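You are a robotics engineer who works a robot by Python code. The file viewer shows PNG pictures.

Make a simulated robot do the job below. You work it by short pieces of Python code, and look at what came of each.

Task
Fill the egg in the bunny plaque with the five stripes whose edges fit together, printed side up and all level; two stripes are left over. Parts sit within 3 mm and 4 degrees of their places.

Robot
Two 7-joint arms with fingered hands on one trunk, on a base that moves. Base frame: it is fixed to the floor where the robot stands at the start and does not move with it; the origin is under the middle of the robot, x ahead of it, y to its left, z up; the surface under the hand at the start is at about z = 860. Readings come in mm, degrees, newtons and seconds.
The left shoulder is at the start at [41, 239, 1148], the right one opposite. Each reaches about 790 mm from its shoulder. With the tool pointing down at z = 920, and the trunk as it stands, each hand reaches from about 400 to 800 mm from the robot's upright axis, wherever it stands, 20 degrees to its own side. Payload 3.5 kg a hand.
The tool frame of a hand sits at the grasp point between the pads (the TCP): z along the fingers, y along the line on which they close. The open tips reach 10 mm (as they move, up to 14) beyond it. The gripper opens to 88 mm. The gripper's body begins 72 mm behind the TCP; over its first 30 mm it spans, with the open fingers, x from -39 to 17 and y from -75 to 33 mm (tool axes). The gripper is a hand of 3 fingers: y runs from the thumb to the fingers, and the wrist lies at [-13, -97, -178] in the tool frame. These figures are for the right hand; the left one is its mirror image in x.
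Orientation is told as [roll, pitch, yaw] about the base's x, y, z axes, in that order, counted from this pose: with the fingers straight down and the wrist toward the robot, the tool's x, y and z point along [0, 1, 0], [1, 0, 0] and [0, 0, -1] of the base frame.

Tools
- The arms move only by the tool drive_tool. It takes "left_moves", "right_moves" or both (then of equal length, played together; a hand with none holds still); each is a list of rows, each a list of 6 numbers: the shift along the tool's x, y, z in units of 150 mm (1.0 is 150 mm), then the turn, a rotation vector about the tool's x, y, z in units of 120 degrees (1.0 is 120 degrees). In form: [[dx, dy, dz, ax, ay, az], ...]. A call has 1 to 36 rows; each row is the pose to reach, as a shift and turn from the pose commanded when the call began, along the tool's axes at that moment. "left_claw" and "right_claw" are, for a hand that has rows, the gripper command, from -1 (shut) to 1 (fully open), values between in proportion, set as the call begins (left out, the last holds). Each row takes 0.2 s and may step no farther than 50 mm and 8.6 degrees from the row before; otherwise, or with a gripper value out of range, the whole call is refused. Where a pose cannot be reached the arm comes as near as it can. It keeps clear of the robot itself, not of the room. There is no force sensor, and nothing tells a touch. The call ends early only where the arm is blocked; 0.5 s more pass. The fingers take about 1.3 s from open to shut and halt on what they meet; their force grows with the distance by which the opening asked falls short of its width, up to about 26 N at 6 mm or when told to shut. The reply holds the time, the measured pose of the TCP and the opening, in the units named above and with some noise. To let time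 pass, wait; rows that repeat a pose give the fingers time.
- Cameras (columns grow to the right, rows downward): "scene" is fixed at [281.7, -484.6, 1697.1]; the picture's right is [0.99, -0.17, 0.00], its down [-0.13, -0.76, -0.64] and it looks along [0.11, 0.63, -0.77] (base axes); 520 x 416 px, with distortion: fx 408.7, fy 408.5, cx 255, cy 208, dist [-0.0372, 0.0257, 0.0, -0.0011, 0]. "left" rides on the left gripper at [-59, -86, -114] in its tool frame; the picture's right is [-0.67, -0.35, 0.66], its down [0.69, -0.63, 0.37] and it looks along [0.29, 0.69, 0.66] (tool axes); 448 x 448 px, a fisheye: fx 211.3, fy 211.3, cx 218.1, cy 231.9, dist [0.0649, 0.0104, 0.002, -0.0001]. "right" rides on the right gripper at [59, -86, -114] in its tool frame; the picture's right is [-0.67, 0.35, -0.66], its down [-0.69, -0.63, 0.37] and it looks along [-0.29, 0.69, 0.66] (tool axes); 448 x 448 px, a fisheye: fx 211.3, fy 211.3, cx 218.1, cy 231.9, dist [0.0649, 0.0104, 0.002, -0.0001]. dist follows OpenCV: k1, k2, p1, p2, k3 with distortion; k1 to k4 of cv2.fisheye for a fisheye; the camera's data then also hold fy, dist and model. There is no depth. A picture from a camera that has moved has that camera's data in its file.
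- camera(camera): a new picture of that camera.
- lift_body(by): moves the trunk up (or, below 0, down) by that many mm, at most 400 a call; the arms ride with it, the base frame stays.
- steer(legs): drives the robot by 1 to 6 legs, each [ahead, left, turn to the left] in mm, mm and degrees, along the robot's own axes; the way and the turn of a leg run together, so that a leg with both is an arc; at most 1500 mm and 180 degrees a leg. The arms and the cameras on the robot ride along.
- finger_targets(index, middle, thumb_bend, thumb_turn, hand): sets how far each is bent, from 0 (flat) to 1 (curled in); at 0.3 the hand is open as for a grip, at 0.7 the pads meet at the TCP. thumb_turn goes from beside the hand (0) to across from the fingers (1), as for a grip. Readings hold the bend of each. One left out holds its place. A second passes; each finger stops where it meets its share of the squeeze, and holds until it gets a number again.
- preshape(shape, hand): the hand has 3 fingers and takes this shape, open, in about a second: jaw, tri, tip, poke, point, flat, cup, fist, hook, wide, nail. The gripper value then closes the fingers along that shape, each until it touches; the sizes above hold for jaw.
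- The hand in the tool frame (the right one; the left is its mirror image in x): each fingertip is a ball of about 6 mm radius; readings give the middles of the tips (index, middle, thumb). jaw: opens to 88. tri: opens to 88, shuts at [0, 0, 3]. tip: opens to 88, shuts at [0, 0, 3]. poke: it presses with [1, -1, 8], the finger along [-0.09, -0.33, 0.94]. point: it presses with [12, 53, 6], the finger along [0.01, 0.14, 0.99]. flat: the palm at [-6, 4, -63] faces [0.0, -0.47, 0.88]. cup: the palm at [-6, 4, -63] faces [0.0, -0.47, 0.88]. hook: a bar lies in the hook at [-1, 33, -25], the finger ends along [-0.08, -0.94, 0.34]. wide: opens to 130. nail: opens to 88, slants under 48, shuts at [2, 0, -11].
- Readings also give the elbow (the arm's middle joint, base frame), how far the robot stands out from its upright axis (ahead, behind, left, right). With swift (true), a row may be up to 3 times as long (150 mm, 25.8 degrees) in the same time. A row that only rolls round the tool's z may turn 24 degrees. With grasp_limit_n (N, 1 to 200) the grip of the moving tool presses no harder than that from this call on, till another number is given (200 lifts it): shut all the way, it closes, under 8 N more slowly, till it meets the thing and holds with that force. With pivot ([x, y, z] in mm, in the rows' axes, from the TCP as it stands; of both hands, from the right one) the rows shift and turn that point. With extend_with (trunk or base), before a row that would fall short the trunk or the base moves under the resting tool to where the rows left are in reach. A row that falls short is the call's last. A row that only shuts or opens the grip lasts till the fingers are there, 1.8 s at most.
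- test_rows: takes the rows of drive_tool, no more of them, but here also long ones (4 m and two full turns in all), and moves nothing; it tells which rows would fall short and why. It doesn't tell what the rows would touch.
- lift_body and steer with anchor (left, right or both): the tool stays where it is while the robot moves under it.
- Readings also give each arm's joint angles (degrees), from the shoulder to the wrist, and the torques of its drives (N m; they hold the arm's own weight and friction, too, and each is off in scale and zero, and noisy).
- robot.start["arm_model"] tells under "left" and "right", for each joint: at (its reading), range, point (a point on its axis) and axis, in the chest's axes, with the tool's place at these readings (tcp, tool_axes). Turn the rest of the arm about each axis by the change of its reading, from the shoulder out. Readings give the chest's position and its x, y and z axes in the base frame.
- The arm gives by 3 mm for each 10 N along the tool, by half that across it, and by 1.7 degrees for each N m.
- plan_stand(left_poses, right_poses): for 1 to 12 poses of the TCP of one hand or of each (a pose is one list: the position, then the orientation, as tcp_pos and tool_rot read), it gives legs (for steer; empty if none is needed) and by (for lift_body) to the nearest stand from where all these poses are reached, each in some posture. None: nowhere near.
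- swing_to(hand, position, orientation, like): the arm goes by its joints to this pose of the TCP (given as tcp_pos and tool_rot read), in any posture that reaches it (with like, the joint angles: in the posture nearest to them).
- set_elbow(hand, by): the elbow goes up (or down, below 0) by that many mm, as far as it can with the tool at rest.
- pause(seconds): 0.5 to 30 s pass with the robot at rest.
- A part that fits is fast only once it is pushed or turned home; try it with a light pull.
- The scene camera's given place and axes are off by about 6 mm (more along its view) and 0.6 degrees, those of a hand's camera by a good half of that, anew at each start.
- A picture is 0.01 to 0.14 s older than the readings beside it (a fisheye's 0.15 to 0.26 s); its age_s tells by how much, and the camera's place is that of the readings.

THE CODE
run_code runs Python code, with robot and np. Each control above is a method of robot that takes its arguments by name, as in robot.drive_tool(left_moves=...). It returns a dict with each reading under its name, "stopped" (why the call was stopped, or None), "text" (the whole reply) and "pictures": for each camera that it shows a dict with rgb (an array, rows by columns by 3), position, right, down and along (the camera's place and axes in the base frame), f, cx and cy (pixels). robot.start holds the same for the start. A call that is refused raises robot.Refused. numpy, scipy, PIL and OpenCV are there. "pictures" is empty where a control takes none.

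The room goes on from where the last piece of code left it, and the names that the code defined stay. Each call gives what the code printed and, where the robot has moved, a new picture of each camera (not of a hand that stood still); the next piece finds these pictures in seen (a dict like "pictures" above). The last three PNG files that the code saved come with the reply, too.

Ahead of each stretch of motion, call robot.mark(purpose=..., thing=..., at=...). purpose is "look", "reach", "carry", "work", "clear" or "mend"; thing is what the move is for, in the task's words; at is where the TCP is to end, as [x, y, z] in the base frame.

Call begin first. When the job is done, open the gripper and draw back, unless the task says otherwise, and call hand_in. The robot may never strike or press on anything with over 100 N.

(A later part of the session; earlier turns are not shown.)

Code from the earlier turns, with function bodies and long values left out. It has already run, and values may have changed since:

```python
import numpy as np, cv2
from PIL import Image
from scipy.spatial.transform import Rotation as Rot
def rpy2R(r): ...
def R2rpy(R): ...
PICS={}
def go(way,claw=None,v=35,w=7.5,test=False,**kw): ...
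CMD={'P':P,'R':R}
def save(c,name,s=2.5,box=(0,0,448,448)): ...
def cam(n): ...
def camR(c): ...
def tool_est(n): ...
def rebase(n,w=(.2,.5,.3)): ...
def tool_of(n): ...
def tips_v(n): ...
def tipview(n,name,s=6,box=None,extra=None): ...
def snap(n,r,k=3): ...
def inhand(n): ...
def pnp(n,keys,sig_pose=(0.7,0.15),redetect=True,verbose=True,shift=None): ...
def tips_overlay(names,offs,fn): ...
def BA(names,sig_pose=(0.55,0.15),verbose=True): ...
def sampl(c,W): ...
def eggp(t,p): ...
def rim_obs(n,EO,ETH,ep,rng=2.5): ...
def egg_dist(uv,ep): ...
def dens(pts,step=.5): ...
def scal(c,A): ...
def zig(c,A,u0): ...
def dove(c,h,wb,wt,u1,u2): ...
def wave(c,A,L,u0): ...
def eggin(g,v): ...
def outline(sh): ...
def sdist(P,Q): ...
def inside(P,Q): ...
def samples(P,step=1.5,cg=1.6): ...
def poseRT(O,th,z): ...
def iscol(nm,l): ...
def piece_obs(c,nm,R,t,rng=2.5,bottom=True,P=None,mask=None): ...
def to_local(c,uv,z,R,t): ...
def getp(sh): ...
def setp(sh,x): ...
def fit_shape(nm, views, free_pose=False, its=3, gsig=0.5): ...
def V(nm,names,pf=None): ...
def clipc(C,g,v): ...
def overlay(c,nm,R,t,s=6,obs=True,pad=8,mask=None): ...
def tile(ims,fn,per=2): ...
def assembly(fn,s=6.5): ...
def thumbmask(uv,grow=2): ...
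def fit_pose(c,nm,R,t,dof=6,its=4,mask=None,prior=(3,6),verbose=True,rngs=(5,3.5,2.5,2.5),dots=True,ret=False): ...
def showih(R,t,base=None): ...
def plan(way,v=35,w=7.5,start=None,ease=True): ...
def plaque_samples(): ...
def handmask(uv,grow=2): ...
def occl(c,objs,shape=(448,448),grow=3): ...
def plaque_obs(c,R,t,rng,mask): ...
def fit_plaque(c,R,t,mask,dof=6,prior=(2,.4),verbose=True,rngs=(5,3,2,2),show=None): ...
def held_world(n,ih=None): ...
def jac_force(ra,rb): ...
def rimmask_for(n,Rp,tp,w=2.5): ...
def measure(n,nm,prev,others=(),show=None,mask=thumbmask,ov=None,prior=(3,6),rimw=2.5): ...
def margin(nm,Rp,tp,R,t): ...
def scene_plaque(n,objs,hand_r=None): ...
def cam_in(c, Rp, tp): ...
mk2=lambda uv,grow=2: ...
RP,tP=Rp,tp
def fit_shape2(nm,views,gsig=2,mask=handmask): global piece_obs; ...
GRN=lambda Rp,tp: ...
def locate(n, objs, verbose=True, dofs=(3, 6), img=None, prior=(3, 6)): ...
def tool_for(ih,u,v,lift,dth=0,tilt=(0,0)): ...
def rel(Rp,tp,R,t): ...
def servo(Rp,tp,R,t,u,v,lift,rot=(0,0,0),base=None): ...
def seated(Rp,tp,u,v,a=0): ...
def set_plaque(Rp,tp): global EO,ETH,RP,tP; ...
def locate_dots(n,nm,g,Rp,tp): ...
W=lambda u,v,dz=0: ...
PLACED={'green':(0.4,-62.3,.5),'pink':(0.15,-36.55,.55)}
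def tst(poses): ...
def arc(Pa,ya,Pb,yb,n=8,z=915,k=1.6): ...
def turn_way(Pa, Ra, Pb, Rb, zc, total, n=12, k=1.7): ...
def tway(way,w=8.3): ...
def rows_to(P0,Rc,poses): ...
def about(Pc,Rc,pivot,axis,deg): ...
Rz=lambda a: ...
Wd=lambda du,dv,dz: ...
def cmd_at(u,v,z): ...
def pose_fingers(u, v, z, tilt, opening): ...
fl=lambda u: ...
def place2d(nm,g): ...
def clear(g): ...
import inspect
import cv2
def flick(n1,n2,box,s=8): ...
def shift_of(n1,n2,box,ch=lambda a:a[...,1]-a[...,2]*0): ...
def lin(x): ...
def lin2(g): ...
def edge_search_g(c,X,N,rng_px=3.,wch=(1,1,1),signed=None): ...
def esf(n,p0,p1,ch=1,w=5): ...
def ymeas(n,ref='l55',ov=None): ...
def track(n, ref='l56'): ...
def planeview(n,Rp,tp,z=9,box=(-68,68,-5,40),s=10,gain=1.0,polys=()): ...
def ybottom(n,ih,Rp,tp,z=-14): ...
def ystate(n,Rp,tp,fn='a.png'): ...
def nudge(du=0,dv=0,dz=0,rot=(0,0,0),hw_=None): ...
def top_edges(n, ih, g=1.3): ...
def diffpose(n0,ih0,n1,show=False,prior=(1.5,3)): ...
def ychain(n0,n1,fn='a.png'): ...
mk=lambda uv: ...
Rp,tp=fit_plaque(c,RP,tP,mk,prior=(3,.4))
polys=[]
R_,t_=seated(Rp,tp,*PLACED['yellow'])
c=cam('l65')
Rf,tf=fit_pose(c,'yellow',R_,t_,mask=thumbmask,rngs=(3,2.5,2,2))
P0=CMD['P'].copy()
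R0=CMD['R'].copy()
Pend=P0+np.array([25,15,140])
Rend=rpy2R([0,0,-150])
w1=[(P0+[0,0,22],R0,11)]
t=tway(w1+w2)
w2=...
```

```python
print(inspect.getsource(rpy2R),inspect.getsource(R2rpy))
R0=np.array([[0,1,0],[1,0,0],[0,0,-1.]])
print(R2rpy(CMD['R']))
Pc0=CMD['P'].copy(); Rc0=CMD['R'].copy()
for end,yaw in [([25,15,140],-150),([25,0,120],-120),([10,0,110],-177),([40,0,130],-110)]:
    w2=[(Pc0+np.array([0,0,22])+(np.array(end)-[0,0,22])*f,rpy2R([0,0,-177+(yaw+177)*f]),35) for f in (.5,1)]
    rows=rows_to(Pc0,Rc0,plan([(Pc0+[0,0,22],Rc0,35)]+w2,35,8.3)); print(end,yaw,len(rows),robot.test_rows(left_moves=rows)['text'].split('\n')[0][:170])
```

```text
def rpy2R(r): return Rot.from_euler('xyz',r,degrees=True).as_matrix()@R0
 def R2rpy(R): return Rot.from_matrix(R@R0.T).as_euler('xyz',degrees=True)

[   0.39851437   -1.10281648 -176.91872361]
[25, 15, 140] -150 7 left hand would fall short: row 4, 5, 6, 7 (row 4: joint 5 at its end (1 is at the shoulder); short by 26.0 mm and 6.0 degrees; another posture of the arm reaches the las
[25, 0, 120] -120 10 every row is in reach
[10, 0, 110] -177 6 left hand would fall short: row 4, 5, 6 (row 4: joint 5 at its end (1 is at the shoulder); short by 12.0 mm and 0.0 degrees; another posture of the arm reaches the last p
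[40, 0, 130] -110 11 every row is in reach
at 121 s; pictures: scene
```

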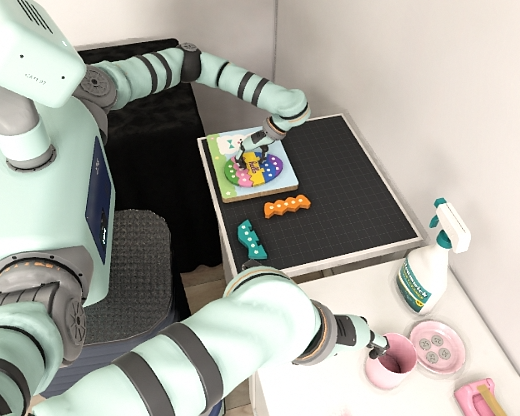

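```python
end=np.array([40,0,130]); yaw=-110
robot.mark(purpose='clear',thing='yellow stripe',at=[float(x) for x in (Pc0+end).round(0)])
r=go([(Pc0+[0,0,20],Rc0,14)])
snap('l66',r)
w2=[(Pc0+np.array([0,0,20])+(end-[0,0,20])*f,rpy2R([0,0,-177+(yaw+177)*f]),35) for f in (.5,1)]
t=tway(w2); print(t)
if 'every row is in reach' in t[1]:
    r=go(w2,claw=1,w=8.3)
    snap('l67',r)
    save(PICS['l67'],'b.png',3)
save(PICS['l66'],'a.png',6,(150,180,340,400))
```

```text
t 122.0 stop None tcp [400.6, 315.3, 916.8] [0.3, -0.7, -176.6] open 35.6 tips [[-4.3, 23.7, 3.1], [9.7, 23.4, 4.9], [0.3, -25.0, 2.8]] q [60.1, 62.1, -62.8, 87.2, 158.0, -139.2, -85.0] chest [-2.3, -0.7, 1204.0]
  cmd [402.  316.  917.7] [   0.4   -1.1 -176.9] rows 3
(11, 'every row is in reach')
t 124.6 stop None tcp [439.9, 313.6, 1026.9] [-0.1, 0.3, -109.9] open 80.7 tips [[-5.2, 50.2, 1.8], [9.0, 50.0, 3.8], [0.1, -49.8, 1.0]] q [62.9, 77.6, -55.2, 88.7, 159.7, -104.1, -53.9] chest [-2.5, -0.3, 1204.0]
  cmd [ 442.   316.  1027.7] [   0.    0. -110.] rows 11
at 125 s; pictures: scene, left, b.png, a.png
```

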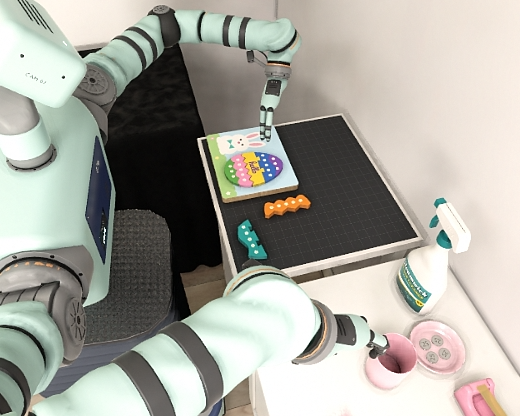

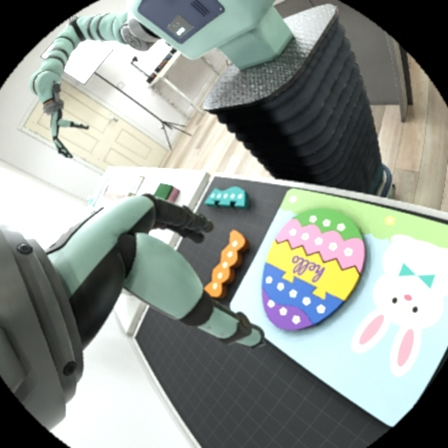

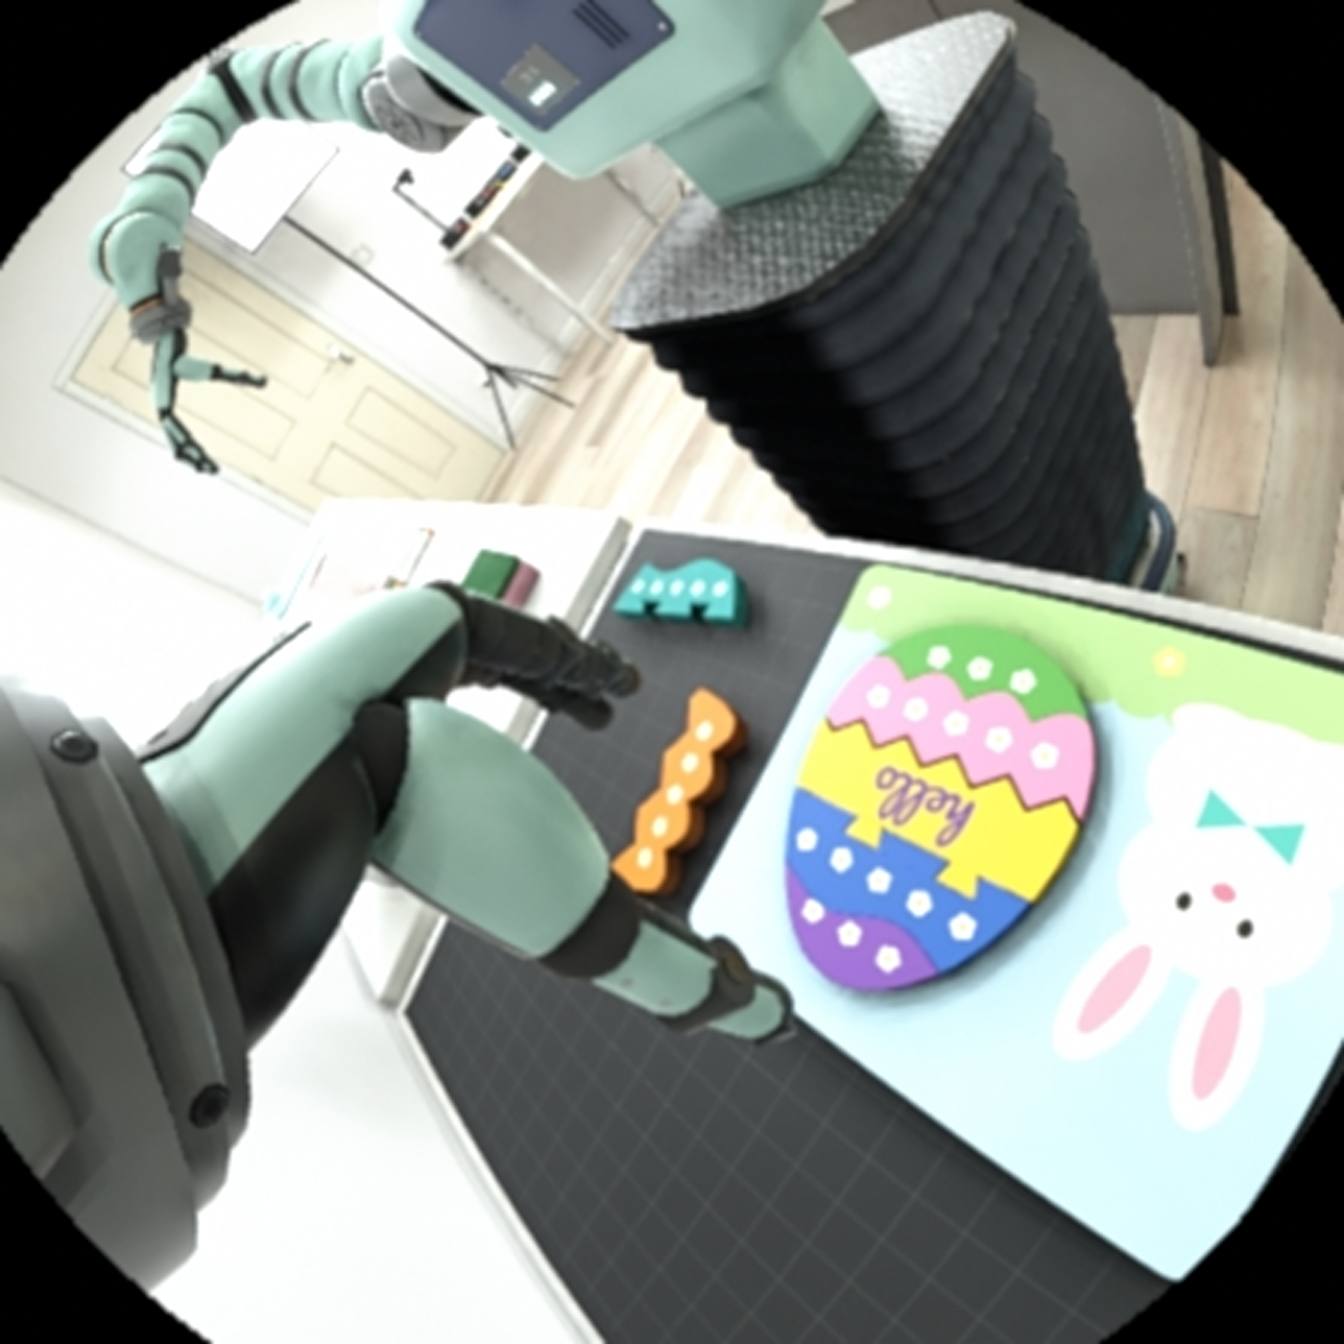

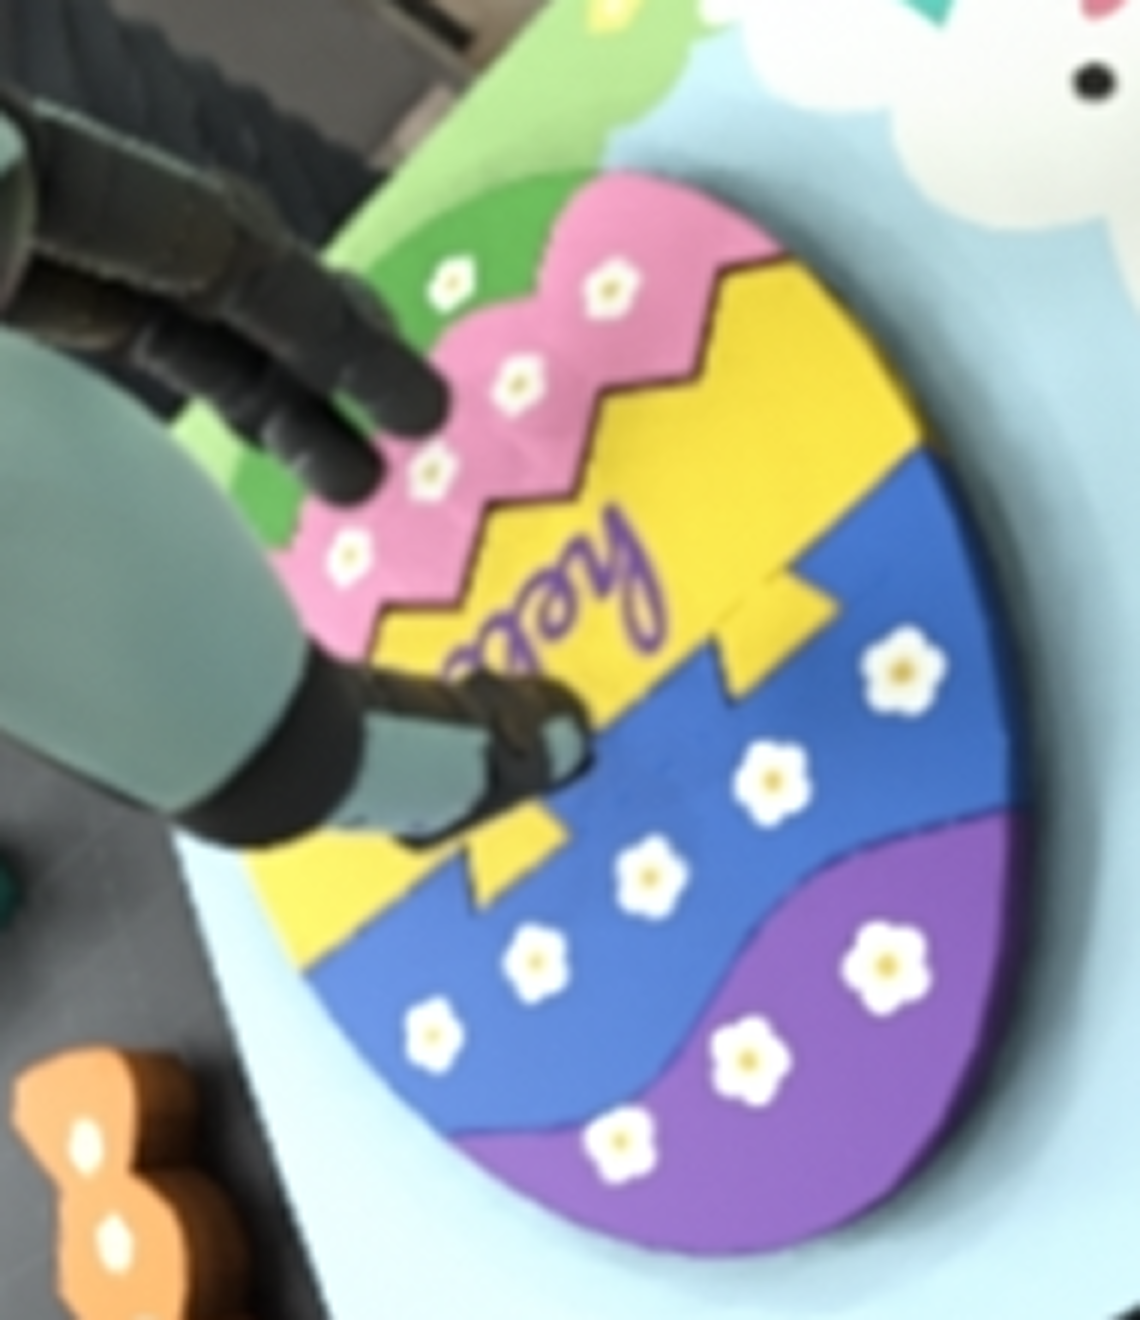

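```python
snap('l68',r,5); snap('s90',r,8)
c=cam('l68'); oth=[(nm,*seated(RP,tP,*PLACED[nm])) for nm in PLACED]; om=occl(c,oth); mk=lambda uv: om(uv)|handmask(uv)
Rp,tp=fit_plaque(c,RP,tP,mk,prior=(3,.6)); print((tp-tP).round(2),np.degrees(Rot.from_matrix(Rp@RP.T).as_rotvec()).round(2))
for nm in ['green','pink','blue','purple']: print(nm,PLACED[nm],locate_dots('l68',nm,PLACED[nm],Rp,tp))
A=planeview('l68',Rp,tp,box=(-72,72,-88,88),s=5,gain=1.2,polys=polys)
S=cv2.resize(np.clip(PICS['s90']['rgb'],0,255).astype(np.uint8)[115:275,195:330],None,fx=5.5,fy=5.5,interpolation=cv2.INTER_CUBIC)
Image.fromarray(np.hstack([A,S[:A.shape[0]]])).save('a.png')
S0=robot.start['pictures']['scene']['rgb']; Image.fromarray(cv2.resize(np.hstack([S0,np.clip(PICS['s90']['rgb'],0,255).astype(np.uint8)]),None,fx=1.5,fy=1.5,interpolation=cv2.INTER_CUBIC)).save('b.png')
```

```text
plaque ['eyeL', 'eyeR', 'nose', 'fY', 'fW'] res by kind [(2, 51, 0.15), (3, 67, -0.04), (4, 53, -0.06)] dots [-0.1 -0.1  0.  -0.1 -0.  -0.1 -0.1  0.  -0.1  0.1] sd [0.13 0.13 0.15 0.15 0.1  0.06]
[-2.11 -0.8   0.24] [-0.11 -0.04  0.16]
green (0.4, -62.3, 0.5) (array([  0.43, -62.35,   0.49]), 'scale', np.float64(1.0), 3)
pink (0.06, -36.6, 0.23) (array([  0.16, -36.48,   0.18]), 'scale', np.float64(0.9987), 5)
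blue (0.15, 35.55, 0.15) (array([ 0.03, 35.72,  0.06]), 'scale', np.float64(0.9994), 5)
purple (0.3, 60.9, 0.3) (array([ 0.23, 61.  ,  0.25]), 'scale', np.float64(1.0004), 3)
at 128 s; pictures: a.png, b.png
```

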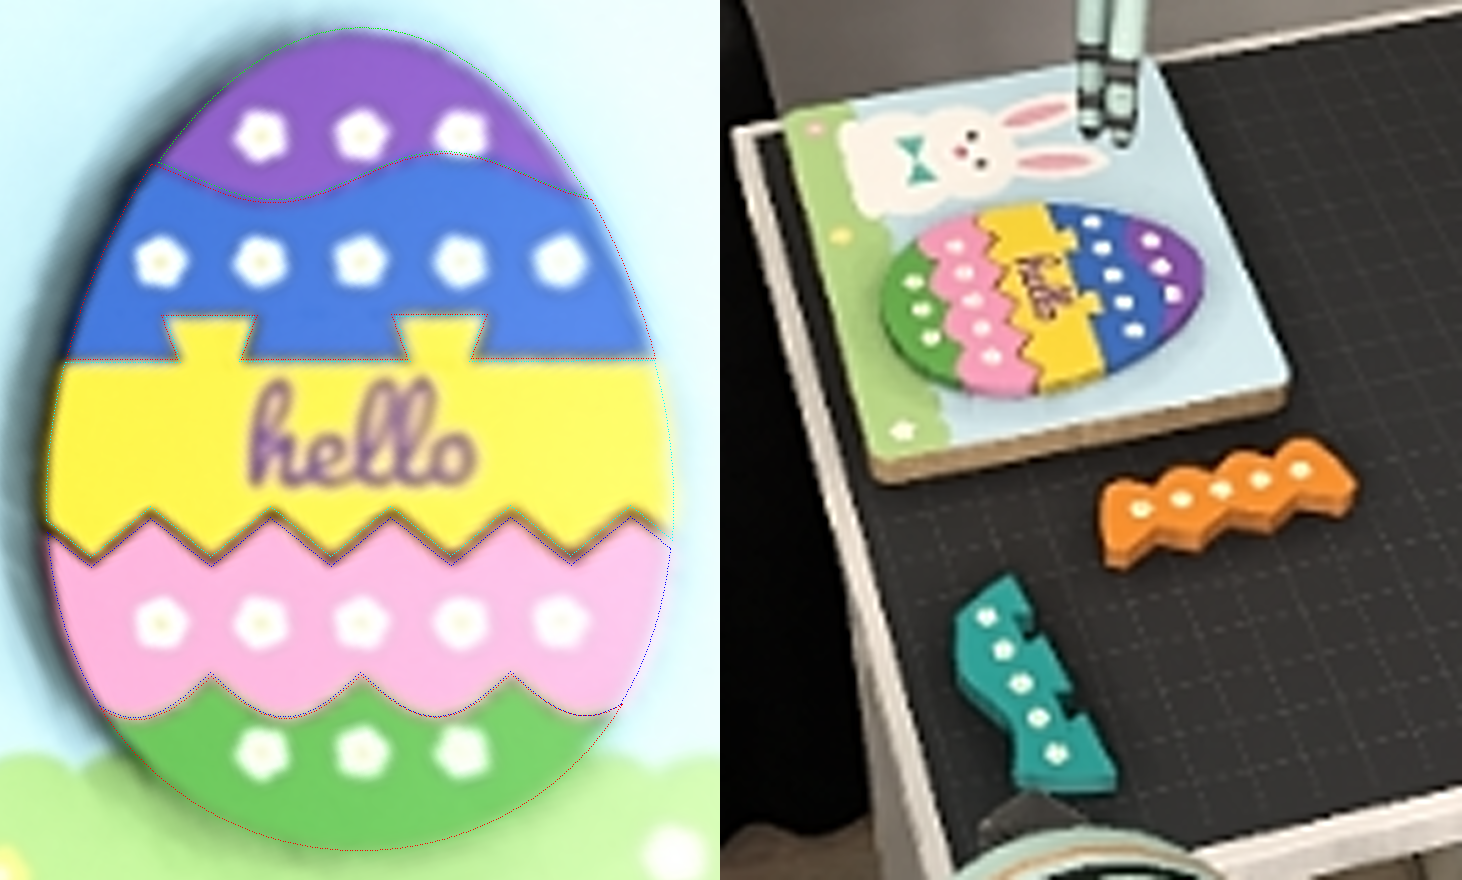

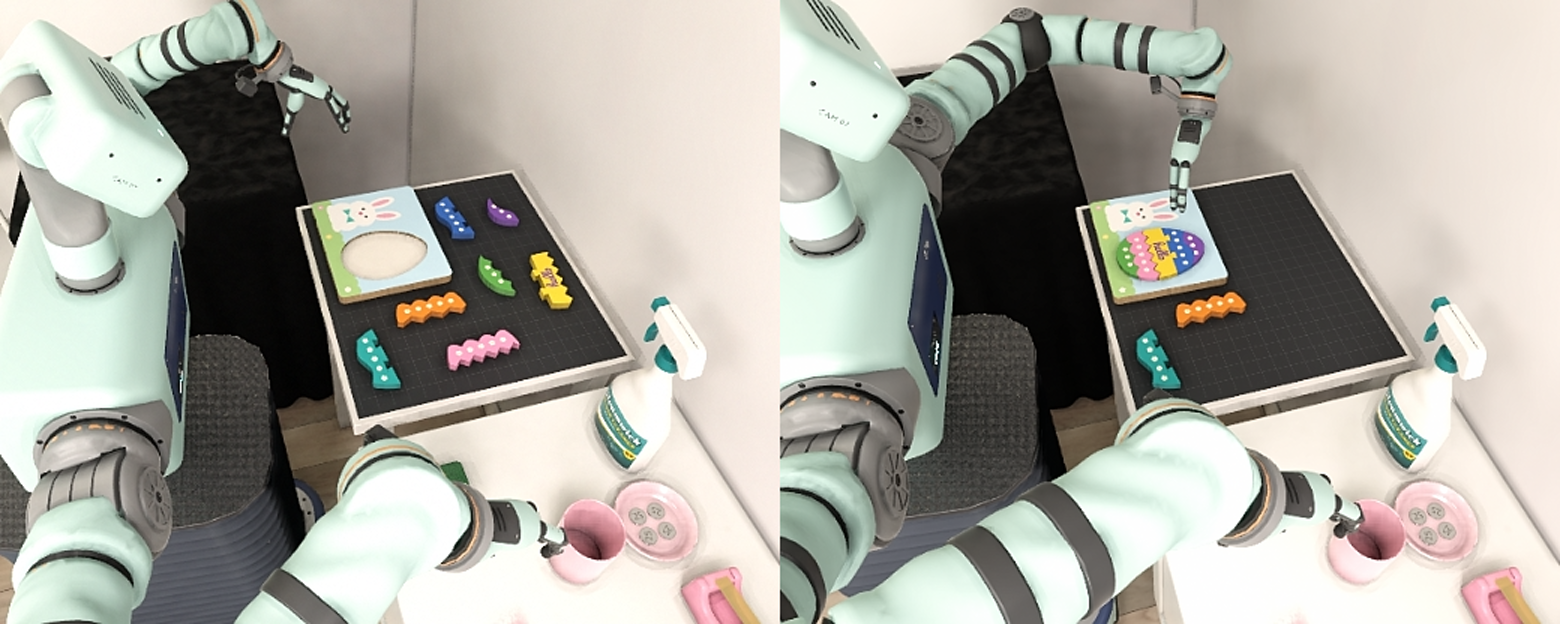

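Request:
hand_in()

```text
Handed in.
```

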